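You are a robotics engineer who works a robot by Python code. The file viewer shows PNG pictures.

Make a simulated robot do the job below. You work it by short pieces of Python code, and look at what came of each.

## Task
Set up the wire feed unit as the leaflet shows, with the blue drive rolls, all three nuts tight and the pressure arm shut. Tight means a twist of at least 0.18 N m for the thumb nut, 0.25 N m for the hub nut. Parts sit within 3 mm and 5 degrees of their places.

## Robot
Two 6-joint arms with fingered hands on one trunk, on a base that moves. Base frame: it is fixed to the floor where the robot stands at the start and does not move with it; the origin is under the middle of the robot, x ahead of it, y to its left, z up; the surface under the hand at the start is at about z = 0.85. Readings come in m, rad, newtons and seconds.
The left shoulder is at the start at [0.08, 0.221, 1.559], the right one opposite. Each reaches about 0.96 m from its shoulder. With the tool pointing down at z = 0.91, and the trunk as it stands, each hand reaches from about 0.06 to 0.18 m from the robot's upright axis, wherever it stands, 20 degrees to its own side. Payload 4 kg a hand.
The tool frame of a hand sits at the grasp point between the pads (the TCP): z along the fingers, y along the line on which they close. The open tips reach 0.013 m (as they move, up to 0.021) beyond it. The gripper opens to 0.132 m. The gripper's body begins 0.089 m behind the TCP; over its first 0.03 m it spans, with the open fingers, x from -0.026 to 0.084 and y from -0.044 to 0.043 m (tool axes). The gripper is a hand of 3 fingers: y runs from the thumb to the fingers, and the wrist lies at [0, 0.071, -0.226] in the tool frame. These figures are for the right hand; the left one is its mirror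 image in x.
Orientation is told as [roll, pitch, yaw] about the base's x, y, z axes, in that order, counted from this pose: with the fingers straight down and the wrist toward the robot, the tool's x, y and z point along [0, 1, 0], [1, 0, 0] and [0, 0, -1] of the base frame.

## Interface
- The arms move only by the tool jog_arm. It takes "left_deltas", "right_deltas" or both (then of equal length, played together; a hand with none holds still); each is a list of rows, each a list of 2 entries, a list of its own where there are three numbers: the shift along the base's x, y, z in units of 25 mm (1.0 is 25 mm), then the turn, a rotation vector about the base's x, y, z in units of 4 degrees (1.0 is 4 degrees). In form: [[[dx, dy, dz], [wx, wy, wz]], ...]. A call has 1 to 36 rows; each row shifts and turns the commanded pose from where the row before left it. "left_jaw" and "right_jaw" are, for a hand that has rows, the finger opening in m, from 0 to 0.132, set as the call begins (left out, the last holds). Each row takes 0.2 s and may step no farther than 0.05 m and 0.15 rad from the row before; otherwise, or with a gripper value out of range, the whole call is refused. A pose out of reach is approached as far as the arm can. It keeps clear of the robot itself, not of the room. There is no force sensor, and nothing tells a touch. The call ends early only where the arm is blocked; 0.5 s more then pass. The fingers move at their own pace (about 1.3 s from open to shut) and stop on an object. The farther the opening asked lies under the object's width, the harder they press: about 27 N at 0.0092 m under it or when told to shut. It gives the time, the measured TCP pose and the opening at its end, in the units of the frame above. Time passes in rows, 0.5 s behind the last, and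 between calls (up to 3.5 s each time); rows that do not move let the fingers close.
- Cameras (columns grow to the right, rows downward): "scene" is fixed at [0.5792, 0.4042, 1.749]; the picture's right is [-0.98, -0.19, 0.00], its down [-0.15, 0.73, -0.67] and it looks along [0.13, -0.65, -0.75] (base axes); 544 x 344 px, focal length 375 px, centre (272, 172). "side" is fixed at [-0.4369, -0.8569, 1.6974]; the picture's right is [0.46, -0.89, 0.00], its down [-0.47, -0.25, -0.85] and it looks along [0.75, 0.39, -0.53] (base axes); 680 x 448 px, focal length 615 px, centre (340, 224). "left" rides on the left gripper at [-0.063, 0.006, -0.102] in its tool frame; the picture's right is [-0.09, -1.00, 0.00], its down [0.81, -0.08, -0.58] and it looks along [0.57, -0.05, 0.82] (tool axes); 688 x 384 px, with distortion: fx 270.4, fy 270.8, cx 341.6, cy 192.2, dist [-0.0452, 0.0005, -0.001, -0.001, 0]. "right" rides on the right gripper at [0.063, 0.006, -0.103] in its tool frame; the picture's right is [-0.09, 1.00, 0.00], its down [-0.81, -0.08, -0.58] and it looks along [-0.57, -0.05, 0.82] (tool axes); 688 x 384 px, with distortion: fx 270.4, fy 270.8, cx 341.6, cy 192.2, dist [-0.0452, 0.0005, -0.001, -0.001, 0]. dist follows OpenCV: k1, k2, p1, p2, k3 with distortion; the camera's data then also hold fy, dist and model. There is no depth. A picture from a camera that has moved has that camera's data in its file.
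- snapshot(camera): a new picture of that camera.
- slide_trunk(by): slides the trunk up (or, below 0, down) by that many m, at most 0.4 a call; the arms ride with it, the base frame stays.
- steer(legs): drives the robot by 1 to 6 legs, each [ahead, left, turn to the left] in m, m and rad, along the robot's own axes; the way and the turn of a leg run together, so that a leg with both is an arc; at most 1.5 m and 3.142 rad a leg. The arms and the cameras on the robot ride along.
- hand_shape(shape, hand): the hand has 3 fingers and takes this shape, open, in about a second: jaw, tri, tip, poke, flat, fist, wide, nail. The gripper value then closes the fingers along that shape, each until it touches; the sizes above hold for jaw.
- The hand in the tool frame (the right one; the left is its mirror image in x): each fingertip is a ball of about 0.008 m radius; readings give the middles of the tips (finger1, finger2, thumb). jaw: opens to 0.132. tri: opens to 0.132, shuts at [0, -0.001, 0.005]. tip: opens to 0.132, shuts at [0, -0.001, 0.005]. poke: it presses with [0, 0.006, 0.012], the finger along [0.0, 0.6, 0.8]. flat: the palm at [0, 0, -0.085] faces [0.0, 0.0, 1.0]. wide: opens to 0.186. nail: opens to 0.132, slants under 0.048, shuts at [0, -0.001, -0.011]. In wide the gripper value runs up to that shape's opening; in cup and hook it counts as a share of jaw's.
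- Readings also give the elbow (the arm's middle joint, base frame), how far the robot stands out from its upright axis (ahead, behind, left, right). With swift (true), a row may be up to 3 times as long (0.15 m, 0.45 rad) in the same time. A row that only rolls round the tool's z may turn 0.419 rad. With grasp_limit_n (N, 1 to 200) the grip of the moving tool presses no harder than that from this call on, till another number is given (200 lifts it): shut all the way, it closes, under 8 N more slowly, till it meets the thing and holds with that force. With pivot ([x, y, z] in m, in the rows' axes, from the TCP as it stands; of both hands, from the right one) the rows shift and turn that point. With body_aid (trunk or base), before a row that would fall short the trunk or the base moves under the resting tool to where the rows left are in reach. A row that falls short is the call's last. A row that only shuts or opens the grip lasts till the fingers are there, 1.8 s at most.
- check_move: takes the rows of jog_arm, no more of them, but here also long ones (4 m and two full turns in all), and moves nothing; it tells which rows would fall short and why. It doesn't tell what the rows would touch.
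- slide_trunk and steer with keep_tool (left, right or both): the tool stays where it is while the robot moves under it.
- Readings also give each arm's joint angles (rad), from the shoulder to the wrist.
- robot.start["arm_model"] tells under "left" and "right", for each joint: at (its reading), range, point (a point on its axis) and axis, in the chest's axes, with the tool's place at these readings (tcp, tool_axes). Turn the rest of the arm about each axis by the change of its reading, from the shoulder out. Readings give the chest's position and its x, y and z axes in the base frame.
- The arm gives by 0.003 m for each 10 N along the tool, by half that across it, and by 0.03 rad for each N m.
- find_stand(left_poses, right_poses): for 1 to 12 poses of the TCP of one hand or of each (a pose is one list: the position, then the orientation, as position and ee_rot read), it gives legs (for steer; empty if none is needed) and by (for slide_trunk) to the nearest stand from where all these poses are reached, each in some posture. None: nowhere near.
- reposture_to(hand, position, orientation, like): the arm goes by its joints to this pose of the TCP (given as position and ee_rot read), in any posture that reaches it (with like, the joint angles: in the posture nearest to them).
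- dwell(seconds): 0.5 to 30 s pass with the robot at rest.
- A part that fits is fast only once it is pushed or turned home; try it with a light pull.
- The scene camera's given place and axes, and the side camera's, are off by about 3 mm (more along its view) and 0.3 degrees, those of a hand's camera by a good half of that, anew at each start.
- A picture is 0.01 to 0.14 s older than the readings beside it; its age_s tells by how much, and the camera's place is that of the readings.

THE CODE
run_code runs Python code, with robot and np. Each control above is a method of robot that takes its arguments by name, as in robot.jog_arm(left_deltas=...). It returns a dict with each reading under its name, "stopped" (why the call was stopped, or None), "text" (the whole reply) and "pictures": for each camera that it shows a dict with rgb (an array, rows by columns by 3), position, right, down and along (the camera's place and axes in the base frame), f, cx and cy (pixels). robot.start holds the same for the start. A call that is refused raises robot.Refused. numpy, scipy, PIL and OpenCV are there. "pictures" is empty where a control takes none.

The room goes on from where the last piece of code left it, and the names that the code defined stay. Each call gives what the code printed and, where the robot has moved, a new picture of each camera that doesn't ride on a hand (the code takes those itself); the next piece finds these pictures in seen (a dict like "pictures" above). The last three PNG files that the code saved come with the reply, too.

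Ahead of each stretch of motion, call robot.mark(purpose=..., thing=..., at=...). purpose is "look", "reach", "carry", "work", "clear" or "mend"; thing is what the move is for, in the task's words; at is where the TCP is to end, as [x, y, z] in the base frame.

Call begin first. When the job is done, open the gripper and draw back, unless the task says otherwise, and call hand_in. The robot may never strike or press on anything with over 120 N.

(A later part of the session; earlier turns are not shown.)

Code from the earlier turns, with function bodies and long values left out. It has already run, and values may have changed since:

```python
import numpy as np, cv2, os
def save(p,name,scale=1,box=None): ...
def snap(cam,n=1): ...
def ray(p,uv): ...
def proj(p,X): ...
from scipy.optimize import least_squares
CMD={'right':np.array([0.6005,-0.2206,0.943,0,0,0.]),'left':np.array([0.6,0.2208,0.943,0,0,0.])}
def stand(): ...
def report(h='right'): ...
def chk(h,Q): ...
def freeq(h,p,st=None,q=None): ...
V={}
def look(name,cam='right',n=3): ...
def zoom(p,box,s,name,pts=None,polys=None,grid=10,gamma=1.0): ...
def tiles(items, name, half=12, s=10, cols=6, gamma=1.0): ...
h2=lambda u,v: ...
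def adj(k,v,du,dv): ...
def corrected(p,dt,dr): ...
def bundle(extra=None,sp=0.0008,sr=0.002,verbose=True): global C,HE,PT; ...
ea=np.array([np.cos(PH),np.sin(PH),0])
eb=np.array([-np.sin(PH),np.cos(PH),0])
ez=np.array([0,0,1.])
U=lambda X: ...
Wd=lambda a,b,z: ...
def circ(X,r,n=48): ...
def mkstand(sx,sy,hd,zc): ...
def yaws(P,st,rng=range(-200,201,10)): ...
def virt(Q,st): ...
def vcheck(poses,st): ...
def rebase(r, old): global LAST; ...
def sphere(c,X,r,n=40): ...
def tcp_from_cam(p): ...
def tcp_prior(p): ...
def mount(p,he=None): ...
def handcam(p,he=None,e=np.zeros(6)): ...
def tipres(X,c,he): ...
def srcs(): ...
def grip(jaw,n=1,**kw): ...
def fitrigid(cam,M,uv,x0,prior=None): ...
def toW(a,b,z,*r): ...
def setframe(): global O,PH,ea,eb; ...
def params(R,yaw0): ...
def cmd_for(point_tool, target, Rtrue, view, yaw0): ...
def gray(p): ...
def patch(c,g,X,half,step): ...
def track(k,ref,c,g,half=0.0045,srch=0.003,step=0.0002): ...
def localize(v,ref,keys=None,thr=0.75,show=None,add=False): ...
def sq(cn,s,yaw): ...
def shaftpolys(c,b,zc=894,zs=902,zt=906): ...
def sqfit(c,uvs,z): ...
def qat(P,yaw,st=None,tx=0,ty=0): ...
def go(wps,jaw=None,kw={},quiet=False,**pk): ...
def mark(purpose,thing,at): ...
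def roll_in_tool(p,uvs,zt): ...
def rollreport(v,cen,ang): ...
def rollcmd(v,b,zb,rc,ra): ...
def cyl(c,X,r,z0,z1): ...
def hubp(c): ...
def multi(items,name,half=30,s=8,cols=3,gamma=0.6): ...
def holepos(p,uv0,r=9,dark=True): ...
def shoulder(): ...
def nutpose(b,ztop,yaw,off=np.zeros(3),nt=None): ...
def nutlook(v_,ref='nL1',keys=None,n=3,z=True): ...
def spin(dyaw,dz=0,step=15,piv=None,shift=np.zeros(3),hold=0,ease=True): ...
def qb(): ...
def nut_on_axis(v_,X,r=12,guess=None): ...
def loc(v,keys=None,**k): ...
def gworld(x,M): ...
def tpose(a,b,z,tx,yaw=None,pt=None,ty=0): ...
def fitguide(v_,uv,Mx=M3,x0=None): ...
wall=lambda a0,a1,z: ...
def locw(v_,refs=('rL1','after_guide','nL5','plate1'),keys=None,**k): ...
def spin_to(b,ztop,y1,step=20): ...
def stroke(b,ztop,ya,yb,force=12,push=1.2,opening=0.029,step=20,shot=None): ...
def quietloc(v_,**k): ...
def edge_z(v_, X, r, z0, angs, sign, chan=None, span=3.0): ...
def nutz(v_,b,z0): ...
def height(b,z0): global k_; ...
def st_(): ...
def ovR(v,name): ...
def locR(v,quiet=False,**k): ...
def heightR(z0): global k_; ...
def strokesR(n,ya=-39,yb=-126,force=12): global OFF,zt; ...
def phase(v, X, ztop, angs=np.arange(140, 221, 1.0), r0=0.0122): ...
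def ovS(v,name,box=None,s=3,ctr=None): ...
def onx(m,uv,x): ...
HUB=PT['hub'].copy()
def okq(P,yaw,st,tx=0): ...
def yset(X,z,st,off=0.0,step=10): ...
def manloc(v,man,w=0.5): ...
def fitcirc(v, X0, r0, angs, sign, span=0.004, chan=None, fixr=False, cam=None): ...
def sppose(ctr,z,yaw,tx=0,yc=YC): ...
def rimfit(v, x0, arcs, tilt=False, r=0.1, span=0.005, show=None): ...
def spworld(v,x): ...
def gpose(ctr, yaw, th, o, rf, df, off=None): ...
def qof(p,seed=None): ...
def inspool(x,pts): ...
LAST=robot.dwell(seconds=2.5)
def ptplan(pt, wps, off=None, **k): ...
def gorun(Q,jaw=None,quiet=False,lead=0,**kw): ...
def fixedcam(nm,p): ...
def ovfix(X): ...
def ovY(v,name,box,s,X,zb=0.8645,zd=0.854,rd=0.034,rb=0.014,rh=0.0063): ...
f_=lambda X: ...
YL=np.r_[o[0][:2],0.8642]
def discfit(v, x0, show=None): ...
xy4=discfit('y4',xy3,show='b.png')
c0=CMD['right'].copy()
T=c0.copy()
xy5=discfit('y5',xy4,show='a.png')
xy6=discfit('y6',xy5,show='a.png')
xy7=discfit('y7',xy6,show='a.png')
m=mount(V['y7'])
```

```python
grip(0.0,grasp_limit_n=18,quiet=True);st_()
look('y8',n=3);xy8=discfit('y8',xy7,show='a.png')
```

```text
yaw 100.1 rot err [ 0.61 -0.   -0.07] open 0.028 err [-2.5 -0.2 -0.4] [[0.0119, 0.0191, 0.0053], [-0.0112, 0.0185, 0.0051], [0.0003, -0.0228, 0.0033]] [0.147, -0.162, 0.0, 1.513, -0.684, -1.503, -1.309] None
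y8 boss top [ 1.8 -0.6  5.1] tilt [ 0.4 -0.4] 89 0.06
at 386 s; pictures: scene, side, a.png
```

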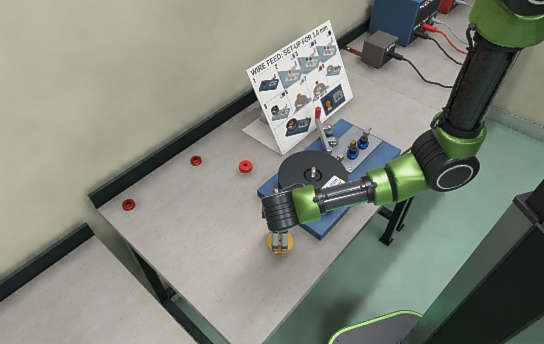

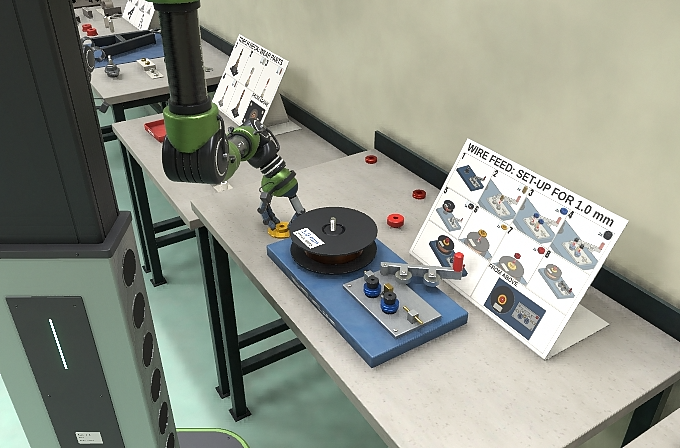

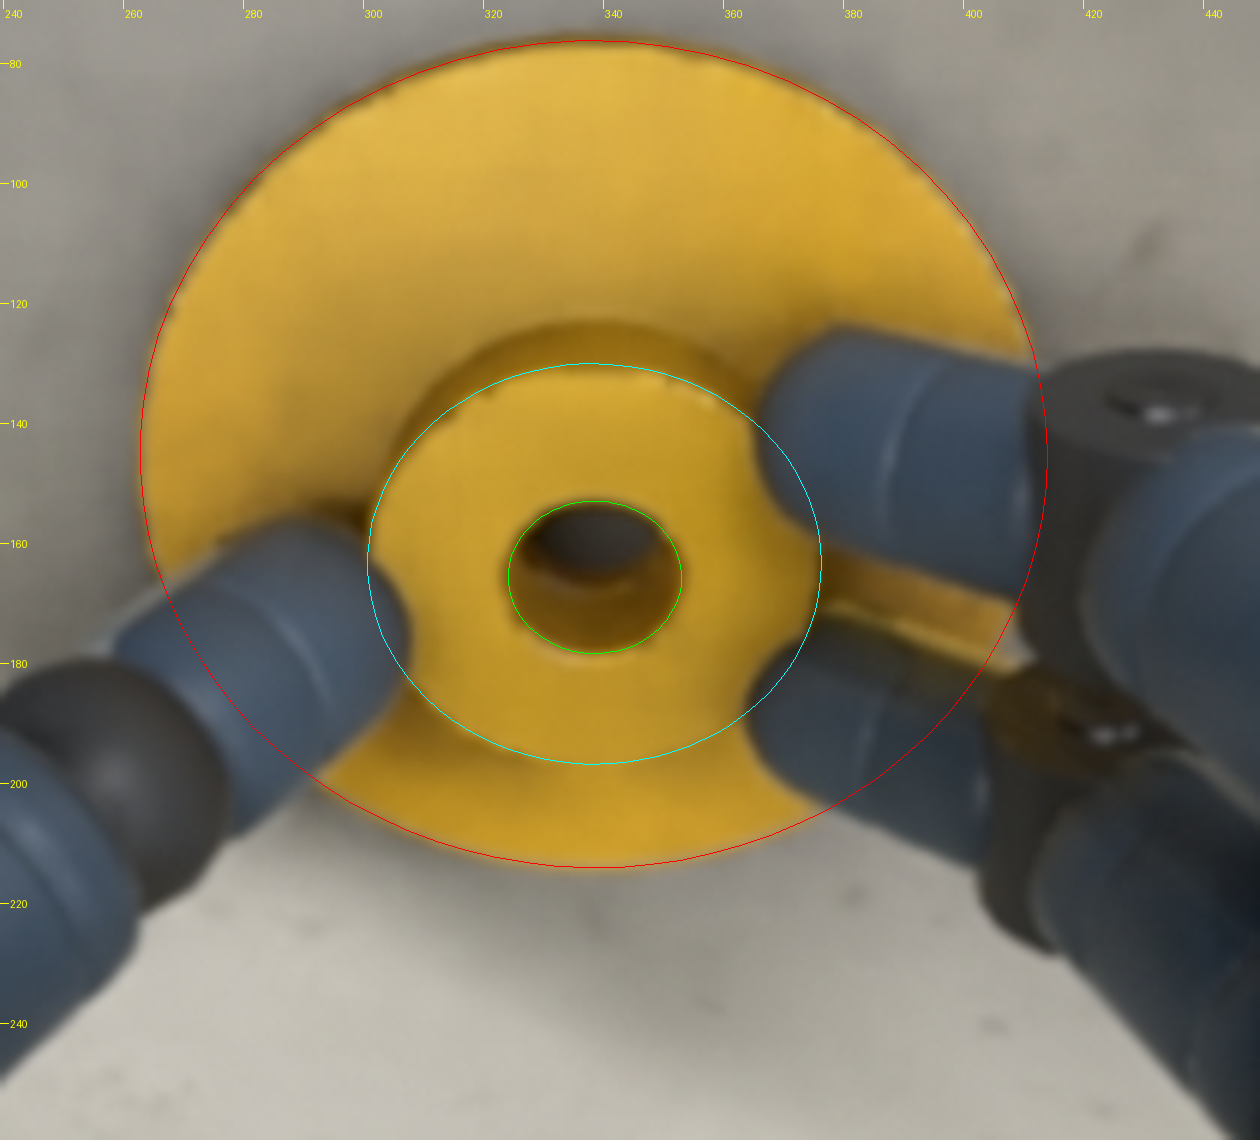

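```python
mark('carry','yellow disc',np.r_[HUB[:2],0.960])
c0=CMD['right'].copy();T=c0.copy();T[2]+=0.012
go([T],v=0.006,quiet=True)
look('y9',n=3);xy9=discfit('y9',xy8)
if np.linalg.norm(xy9[:3]-xy8[:3])<0.002 and abs(xy9[3:]).max()<0.05:
    XY=xy9[:3].copy();OFF=np.array([-2.6,-0.2,-0.5])*1e-3
    tl=-np.degrees(xy9[3:])
    Q=ptplan(XY,[np.r_[Wd(-18,392,945),101,tl[0],tl[1]],np.r_[Wd(-2,320,992),103,tl[0],tl[1]],np.r_[HUB[:2],0.996,105,tl[0],tl[1]]],v=0.025,w=6)
    gorun(Q)
    look('y10',n=4);xy10=discfit('y10',xy9);save(V['y10'],'a.png',2)
```

```text
y9 boss top [ 1.9 -0.6  5. ] tilt [-0.4 -0.2] 87 0.09
t 389.8 stopped None | cmd [  0.6038  -0.3029   1.0015 105.       0.3562   0.1555] 
  err mm [-3.7  0.  -1.4] deg [ 0.2  -0.05 -0.38] open 0.0128 chest [0.1921, 0.0033, 1.5832] 
  q [0.824, -0.403, 0.0, 2.093, -0.586, -1.295, -2.121] tips [[0.0115, 0.012, 0.0041], [-0.0124, 0.0093, 0.0038], [0.0001, -0.014, 0.0032]]
y10 boss top [2.  0.8 4.7] tilt [-0.3 -0.1] 13 0.18
at 390 s; pictures: scene, side, a.png
```

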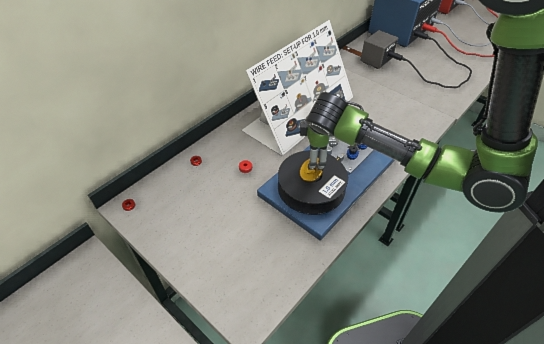

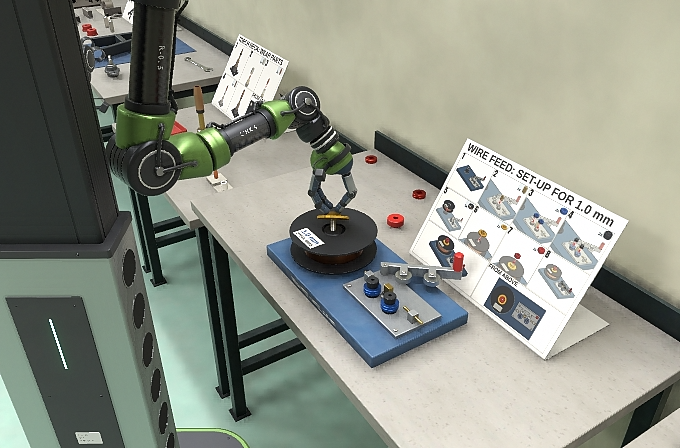

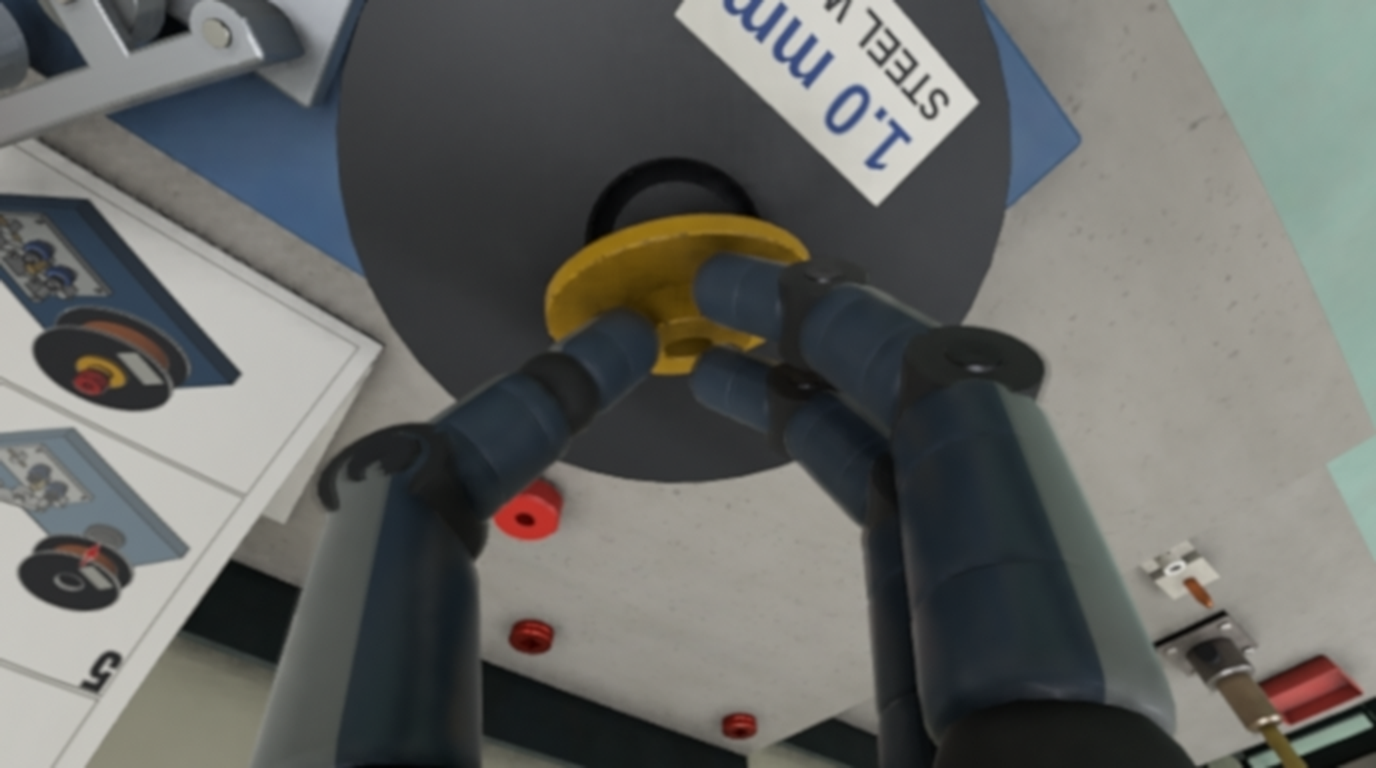

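```python
look('y11',n=4);zoom(V['y11'],(250,60,440,220),7,'a.png',gamma=0.6,grid=20)
sd=snap('side',8);sc=snap('scene',8)
c=fixedcam('side',sd);zoom(sd,(300,185,365,245),16,'b.png',gamma=0.7,pts=[proj(c,HUB)])
c=fixedcam('scene',sc);zoom(sc,(285,145,340,195),18,'c.png',gamma=0.7,pts=[proj(c,HUB)])
print(abs(V['y11']['rgb'].astype(float)-V['y10']['rgb']).mean())
```

```text
4.814461956960594
at 390 s; pictures: a.png, b.png, c.png
```

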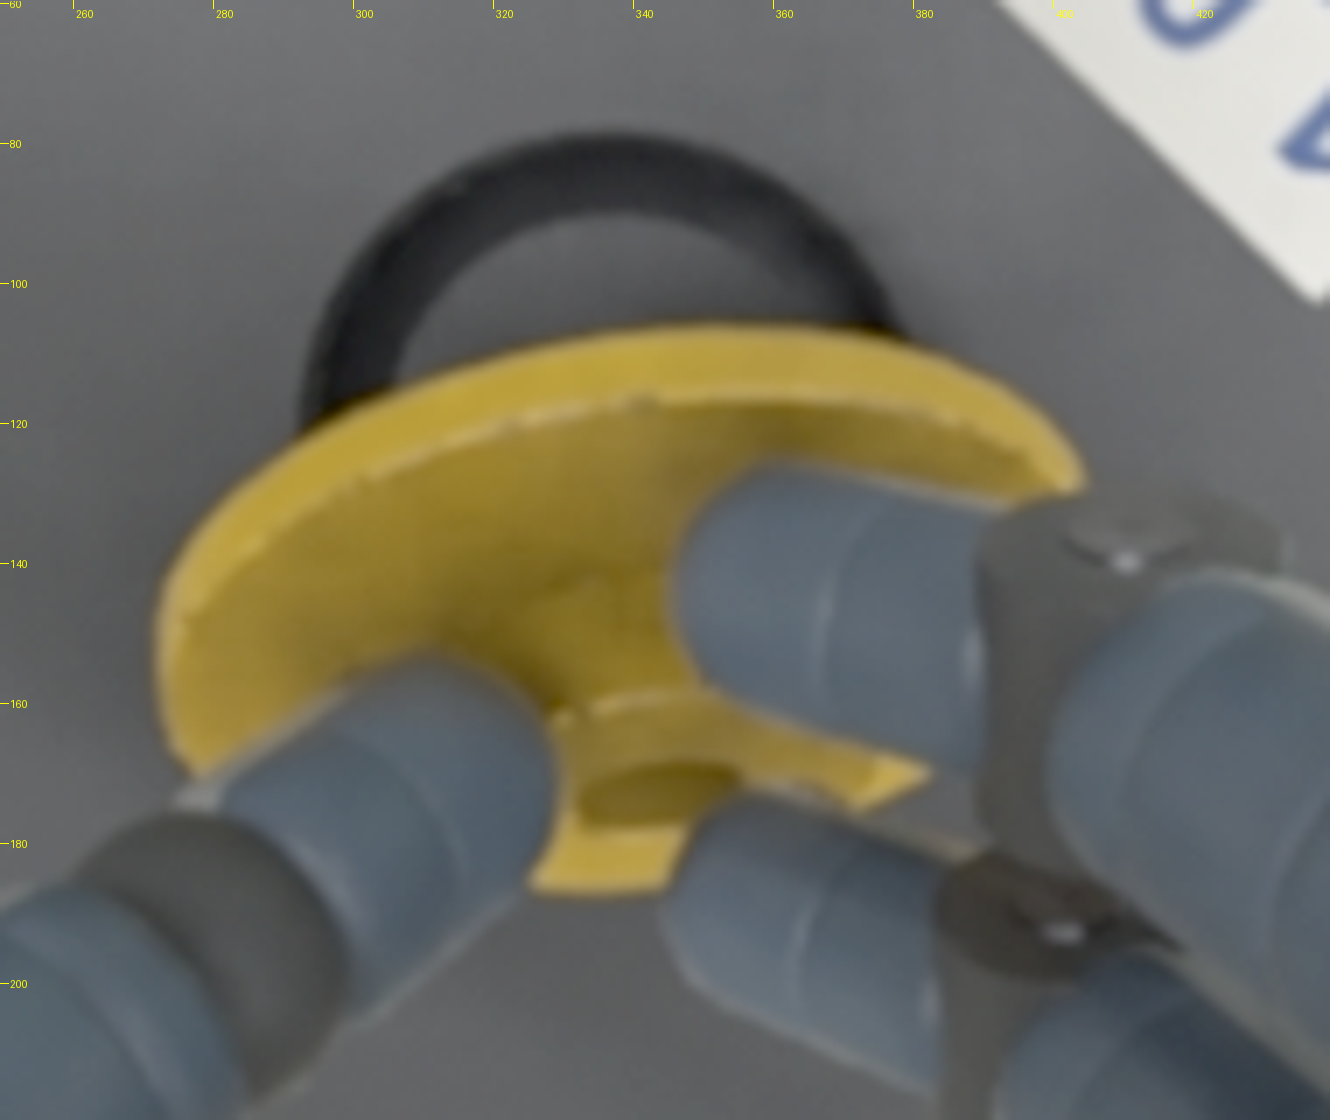

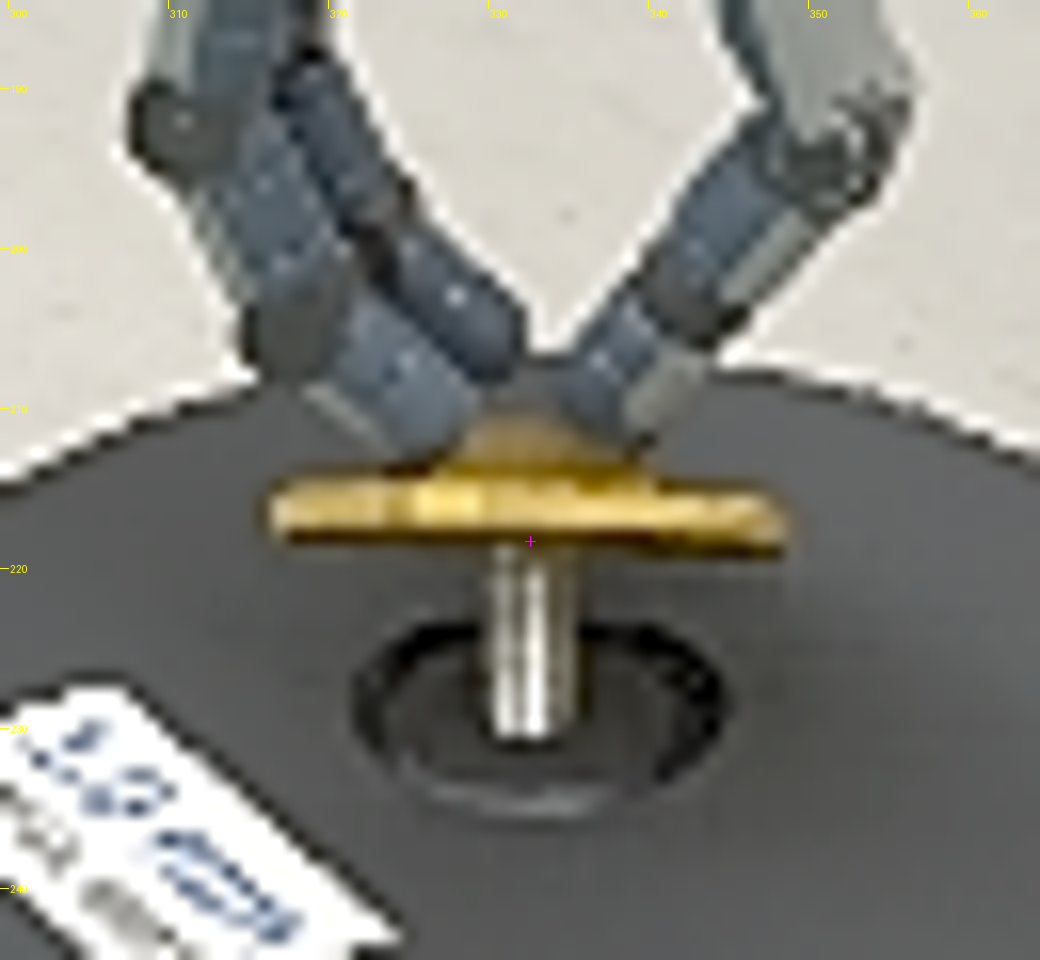

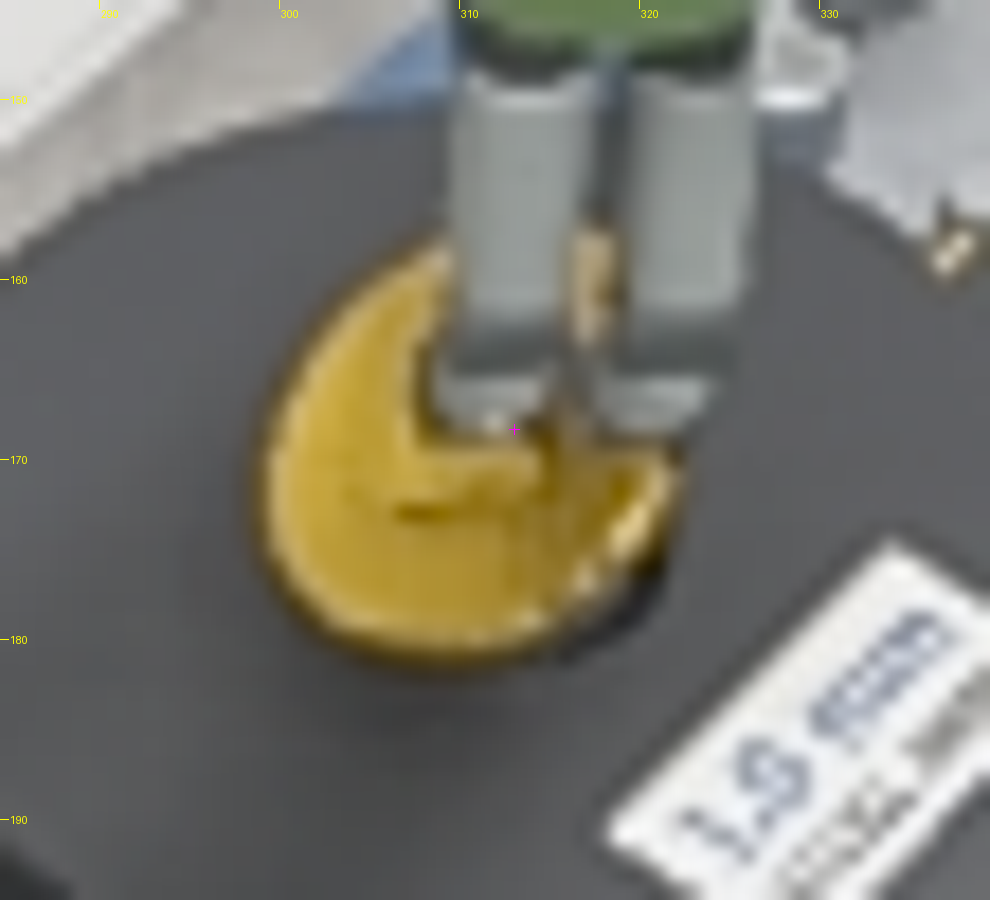

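```python
C['y11']=handcam(V['y11'])
c=manloc('y11',{'hubnut':(262.5,259.3),'pivot':(108.3,16.2),'lfBL':(191.3,173),'baFL':(539.5,70),'red2':(265.5,319.5),'red1':(369.5,364)});P,R=c['pose']
mp=lambda pts:np.array([(250+u/7-.5,60+v/7-.5) for u,v in pts])
top=mp([(175,625),(250,545),(355,488),(510,428),(640,403),(760,395),(860,400),(960,422),(1040,475),(190,765),(540,890),(660,888),(860,808),(925,777)])
bot=mp([(160,600),(230,490),(330,415),(500,360),(700,325),(850,328),(980,375),(1060,440)])
hole=mp([(577,805),(742,775),(660,765),(655,826),(610,778),(700,815)]);boss=mp([(560,715),(640,695),(700,690)])
def dres(y,c,sets):
    n=np.array([y[3],y[4],np.sqrt(1-y[3]**2-y[4]**2)]);out=[]
    for pts,r_,h_ in sets:
        ctr=y[:3]+n*h_
        for e in pts:
            o_,d_=ray(c,e);s=((ctr-o_)@n)/(d_@n);out.append((np.linalg.norm(o_+d_*s-ctr)-r_)*1e3*abs(d_@n)**0.5)
    return np.array(out)
sets=[(top,0.036,0.005),(bot,0.036,0.0),(hole,0.0065,0.0142),(boss,0.017,0.0142)]
n0=R@np.array([-0.6,0.1,-0.8])
s=least_squares(lambda y:dres(y,c,sets),np.r_[HUB[:2],0.975,n0[:2]],x_scale=0.01,loss='soft_l1');y=s.x;n=np.array([y[3],y[4],np.sqrt(1-y[3]**2-y[4]**2)])
print('bottom centre U',U(y[:3]).round(1),'hub',U(HUB).round(1),'tilt',np.degrees(np.arccos(n[2])).round(1),'n in U',np.array([n@ea,n@eb,n[2]]).round(2),'n tool',(R.T@n).round(2),'ctr tool',(R.T@(y[:3]-P)*1e3).round(1),abs(s.fun).mean())
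e1=np.cross(n,ez);e1/=np.linalg.norm(e1);e2=np.cross(n,e1);tt=np.linspace(0,2*np.pi,80)
rings=[y[:3]+n*h_+r_*(np.outer(np.cos(tt),e1)+np.outer(np.sin(tt),e2)) for r_,h_ in ((0.036,0.005),(0.036,0),(0.0065,0.0142),(0.017,0.0142),(0.0065,0))]
def indisc(X): d=(X-y[:3]);return (round(float(d@e1*1e3),1),round(float(d@e2*1e3),1),round(float(d@n*1e3),1)),round(float(np.hypot(d@e1,d@e2)*1e3),1)
print('e2 (downhill)',e2.round(2));print('tips',[indisc(P+R@np.array(t)) for t in LAST['right_fingertips']])
sr=circ(HUB,0.006,12);print('stud rim',[indisc(q) for q in sr[:12:2]])
zoom(V['y11'],(250,60,440,220),7,'a.png',gamma=0.6,grid=20,polys=[proj(c,r_) for r_ in rings]+[proj(c,sr)])
cs=fixedcam('side',sd);zoom(sd,(300,185,365,245),16,'b.png',gamma=0.7,polys=[proj(cs,r_) for r_ in rings]+[proj(cs,sr)])
cs=fixedcam('scene',sc);zoom(sc,(285,145,340,195),18,'c.png',gamma=0.7,polys=[proj(cs,r_) for r_ in rings]+[proj(cs,sr)])
```

```text
y11 {'hubnut': array([-0. , -0.5]), 'pivot': array([-0.1,  0.5]), 'lfBL': array([ 0.2, -0.7]), 'baFL': array([ 0.2, -0.3]), 'red2': array([-0.6,  1.5]), 'red1': array([-0. ,  0.7])} corr [-0.5 -0.3  1.6] true-cmd [-4.2  0.5 -0.3]
bottom centre U [ 21.9 218.  968.8] hub [ 18.7 214.8 971. ] tilt 34.6 n in U [0.3  0.48 0.82] n tool [-0.55  0.12 -0.82] ctr tool [-4.  -1.7 32.4] 0.40467102933112487
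e2 (downhill) [ 0.73  0.38 -0.57]
tips [((-16.9, -26.0, 16.4), 31.0), ((-9.0, -7.5, 29.6), 11.7), ((11.0, -22.2, 20.3), 24.7)]
stud rim [((1.7, -0.5, 2.4), 1.8), ((-4.3, -0.7, 2.2), 4.3), ((-7.0, -5.1, -0.8), 8.7), ((-3.8, -9.3, -3.7), 10.0), ((2.2, -9.1, -3.5), 9.3), ((5.0, -4.7, -0.5), 6.8)]
at 390 s; pictures: a.png, b.png, c.png
```

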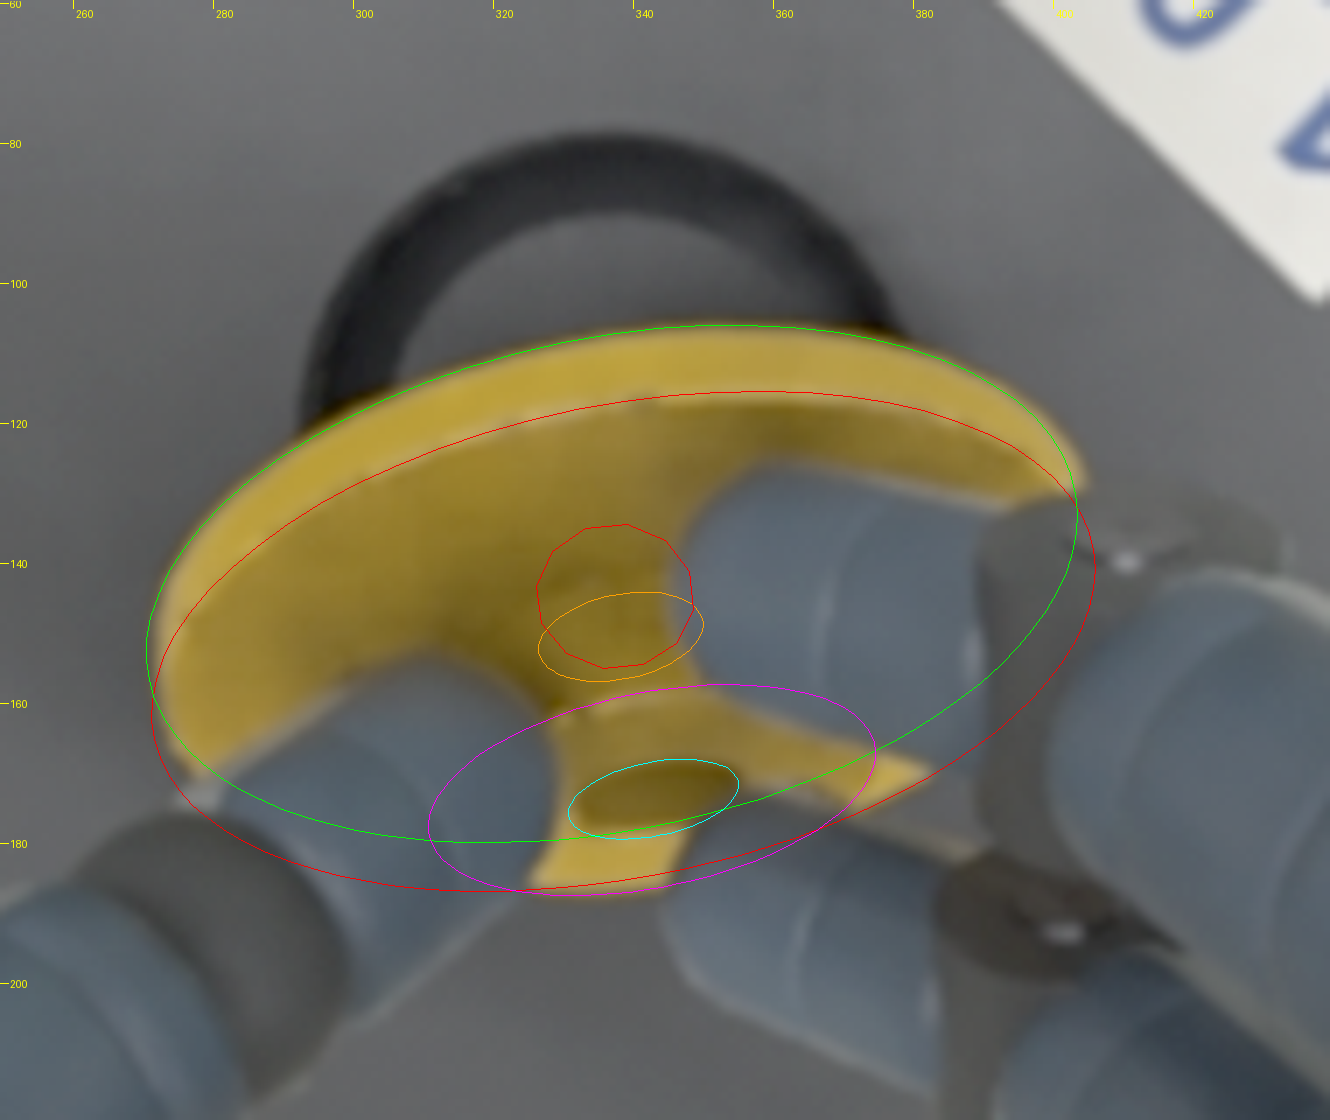

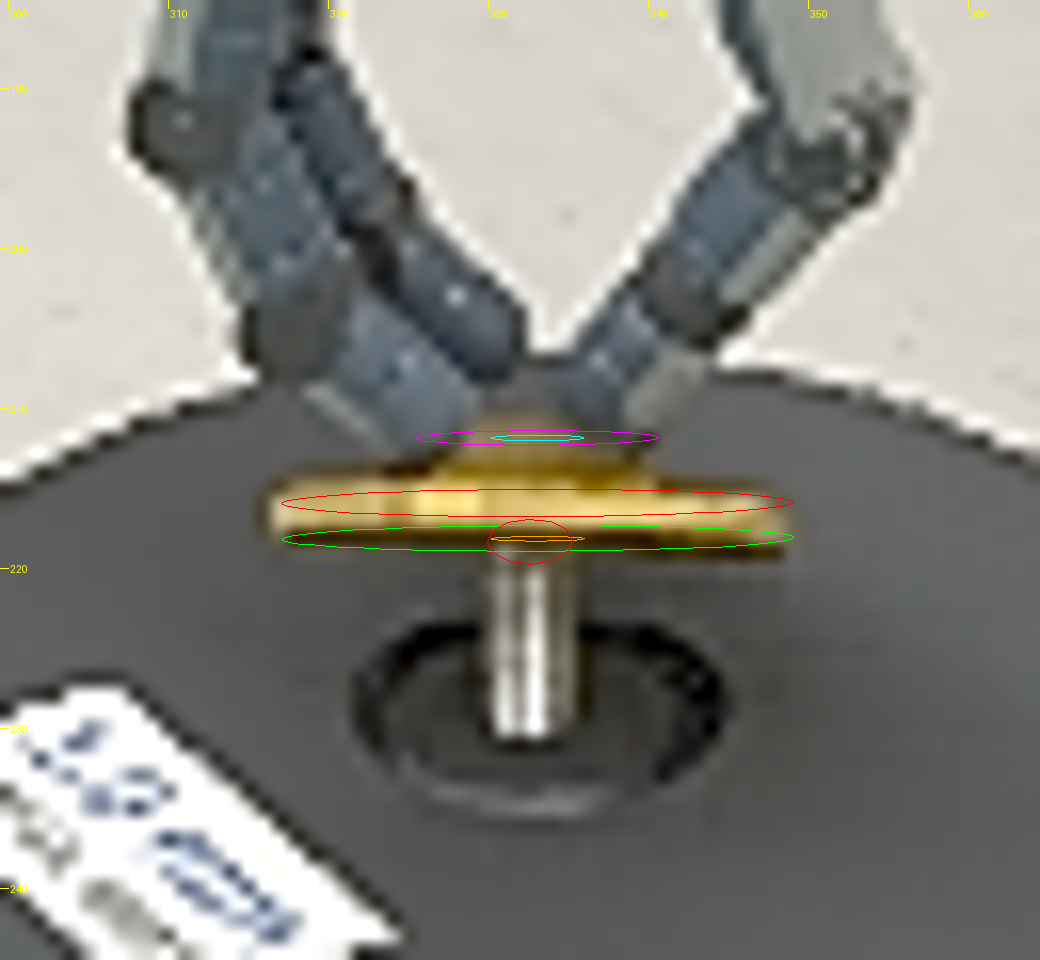

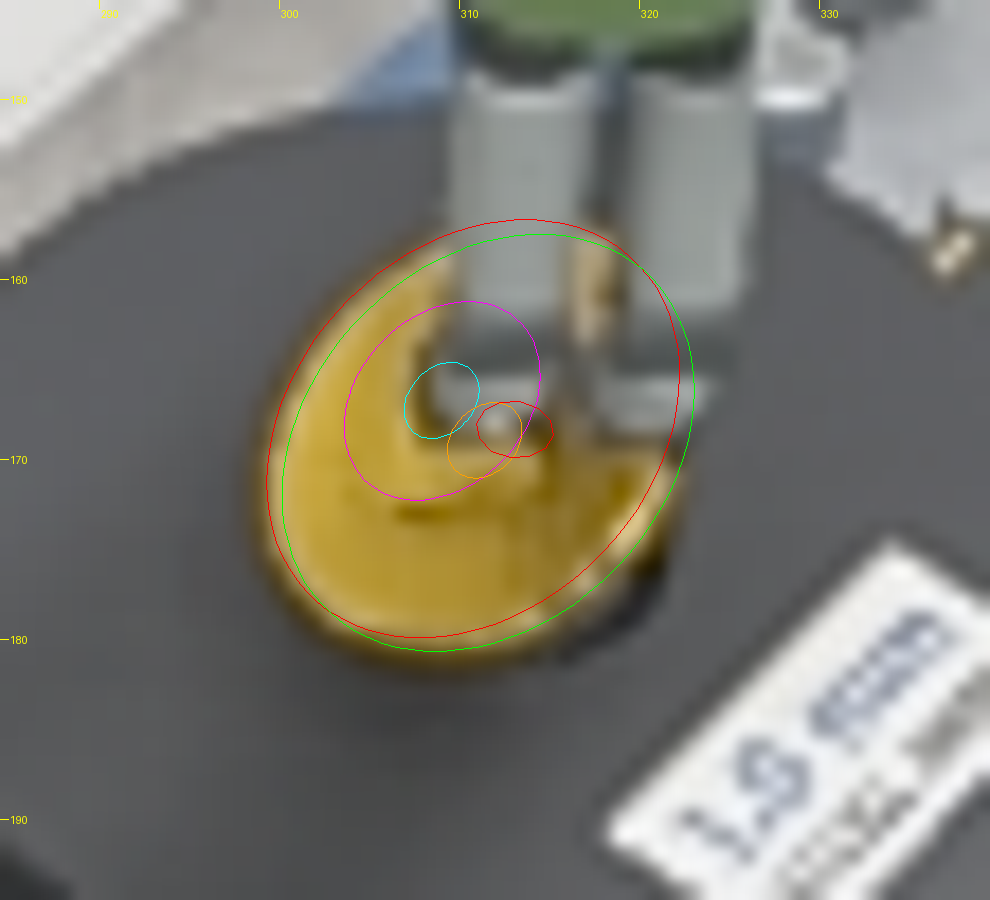

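```python
LAST=robot.dwell(seconds=1.0);report()
look('y12',n=4);save(V['y12'],'a.png',2)
sd=snap('side',8);sc=snap('scene',8)
c=fixedcam('side',sd);zoom(sd,(280,185,385,265),10,'b.png',gamma=0.7,pts=[proj(c,HUB)])
c=fixedcam('scene',sc);zoom(sc,(270,140,355,210),12,'c.png',gamma=0.7,pts=[proj(c,HUB)])
```

```text
t 391.1 stopped None | cmd [  0.6038  -0.3029   1.0015 105.       0.3562   0.1555] 
  err mm [-3.7  0.1 -1.6] deg [ 0.08 -0.02 -0.38] open 0.0001 chest [0.1921, 0.0032, 1.5832] 
  q [0.822, -0.405, 0.0, 2.093, -0.59, -1.297, -2.119] tips [[0.012, 0.0017, 0.0026], [-0.0118, 0.0008, 0.0042], [-0.0001, -0.0027, 0.0007]]
at 391 s; pictures: scene, side, a.png, b.png, c.png
```

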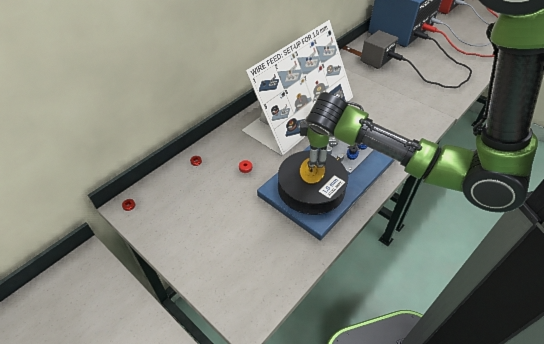

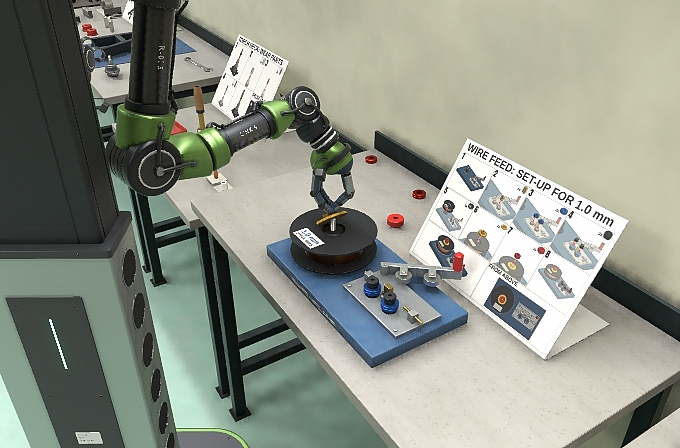

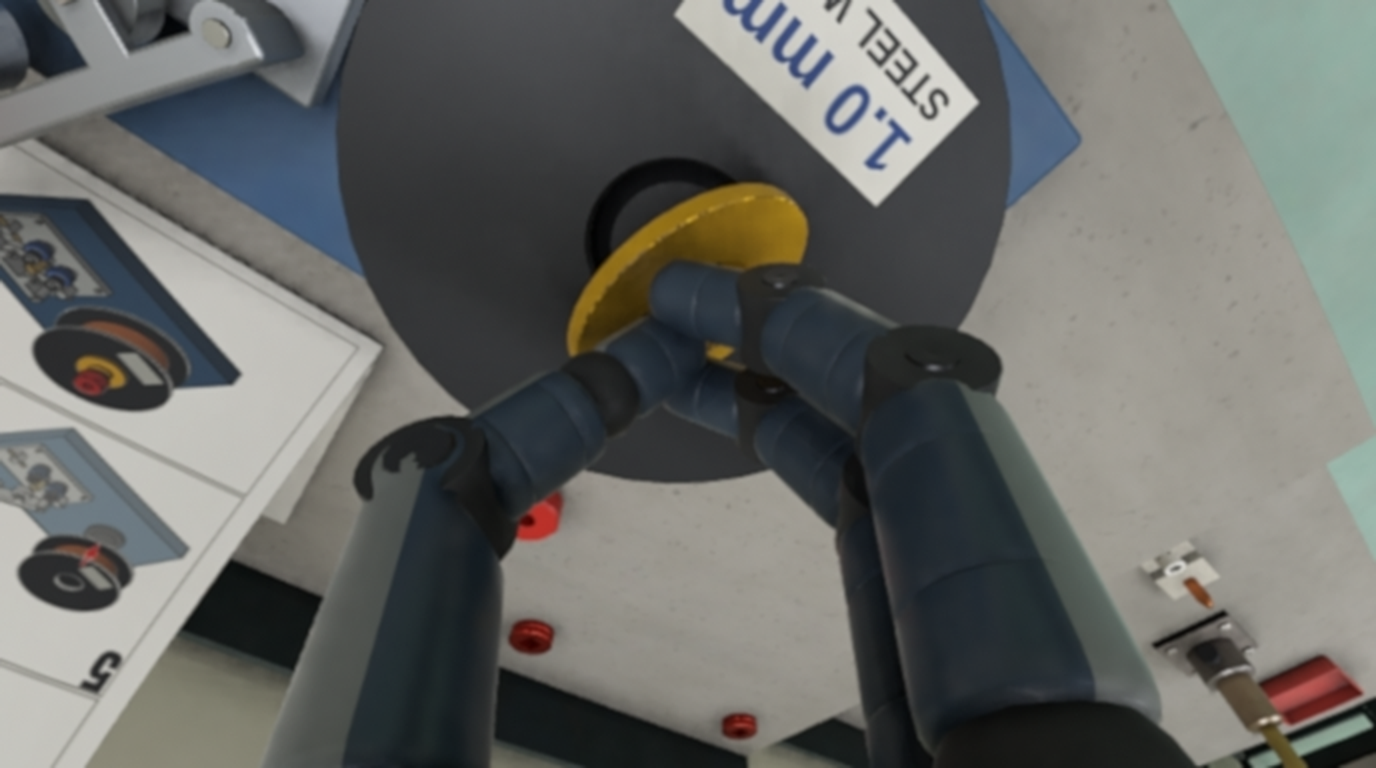

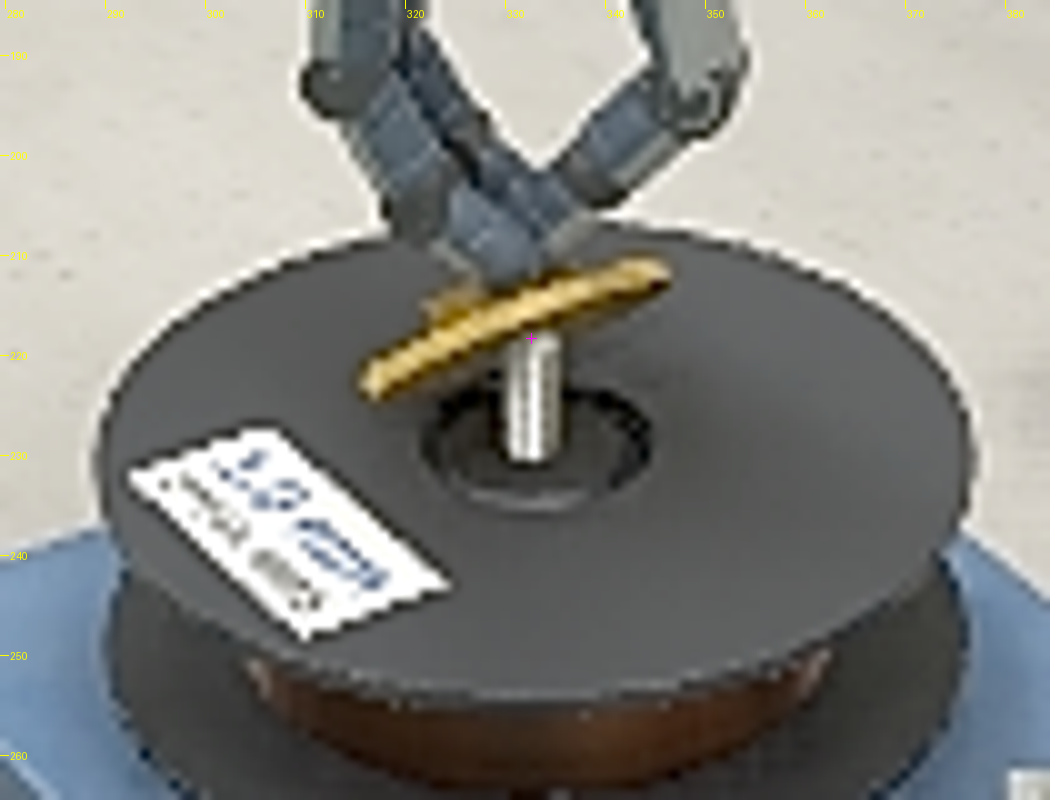

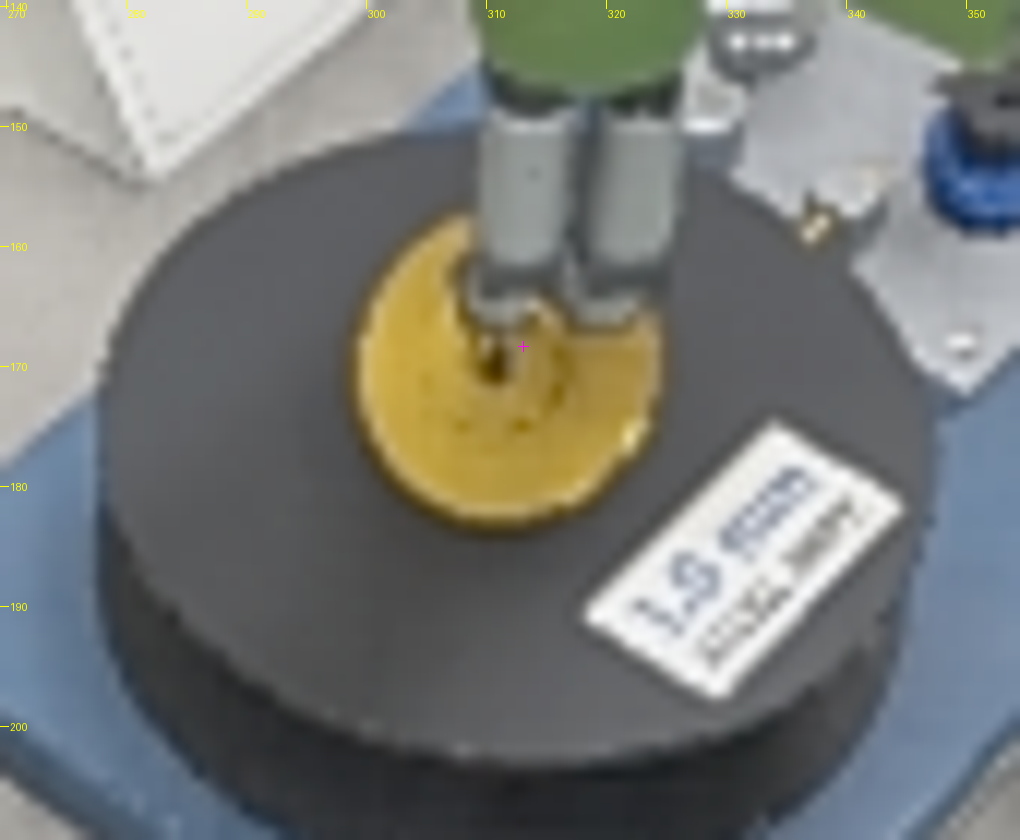

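```python
look('y13',n=4);zoom(V['y13'],(260,70,430,210),8,'a.png',gamma=0.6,grid=20)
sd=snap('side',8);sc=snap('scene',8)
zoom(sd,(305,195,360,240),18,'b.png',gamma=0.7)
zoom(sc,(290,148,335,192),20,'c.png',gamma=0.7)
```

```text
at 391 s; pictures: a.png, b.png, c.png
```

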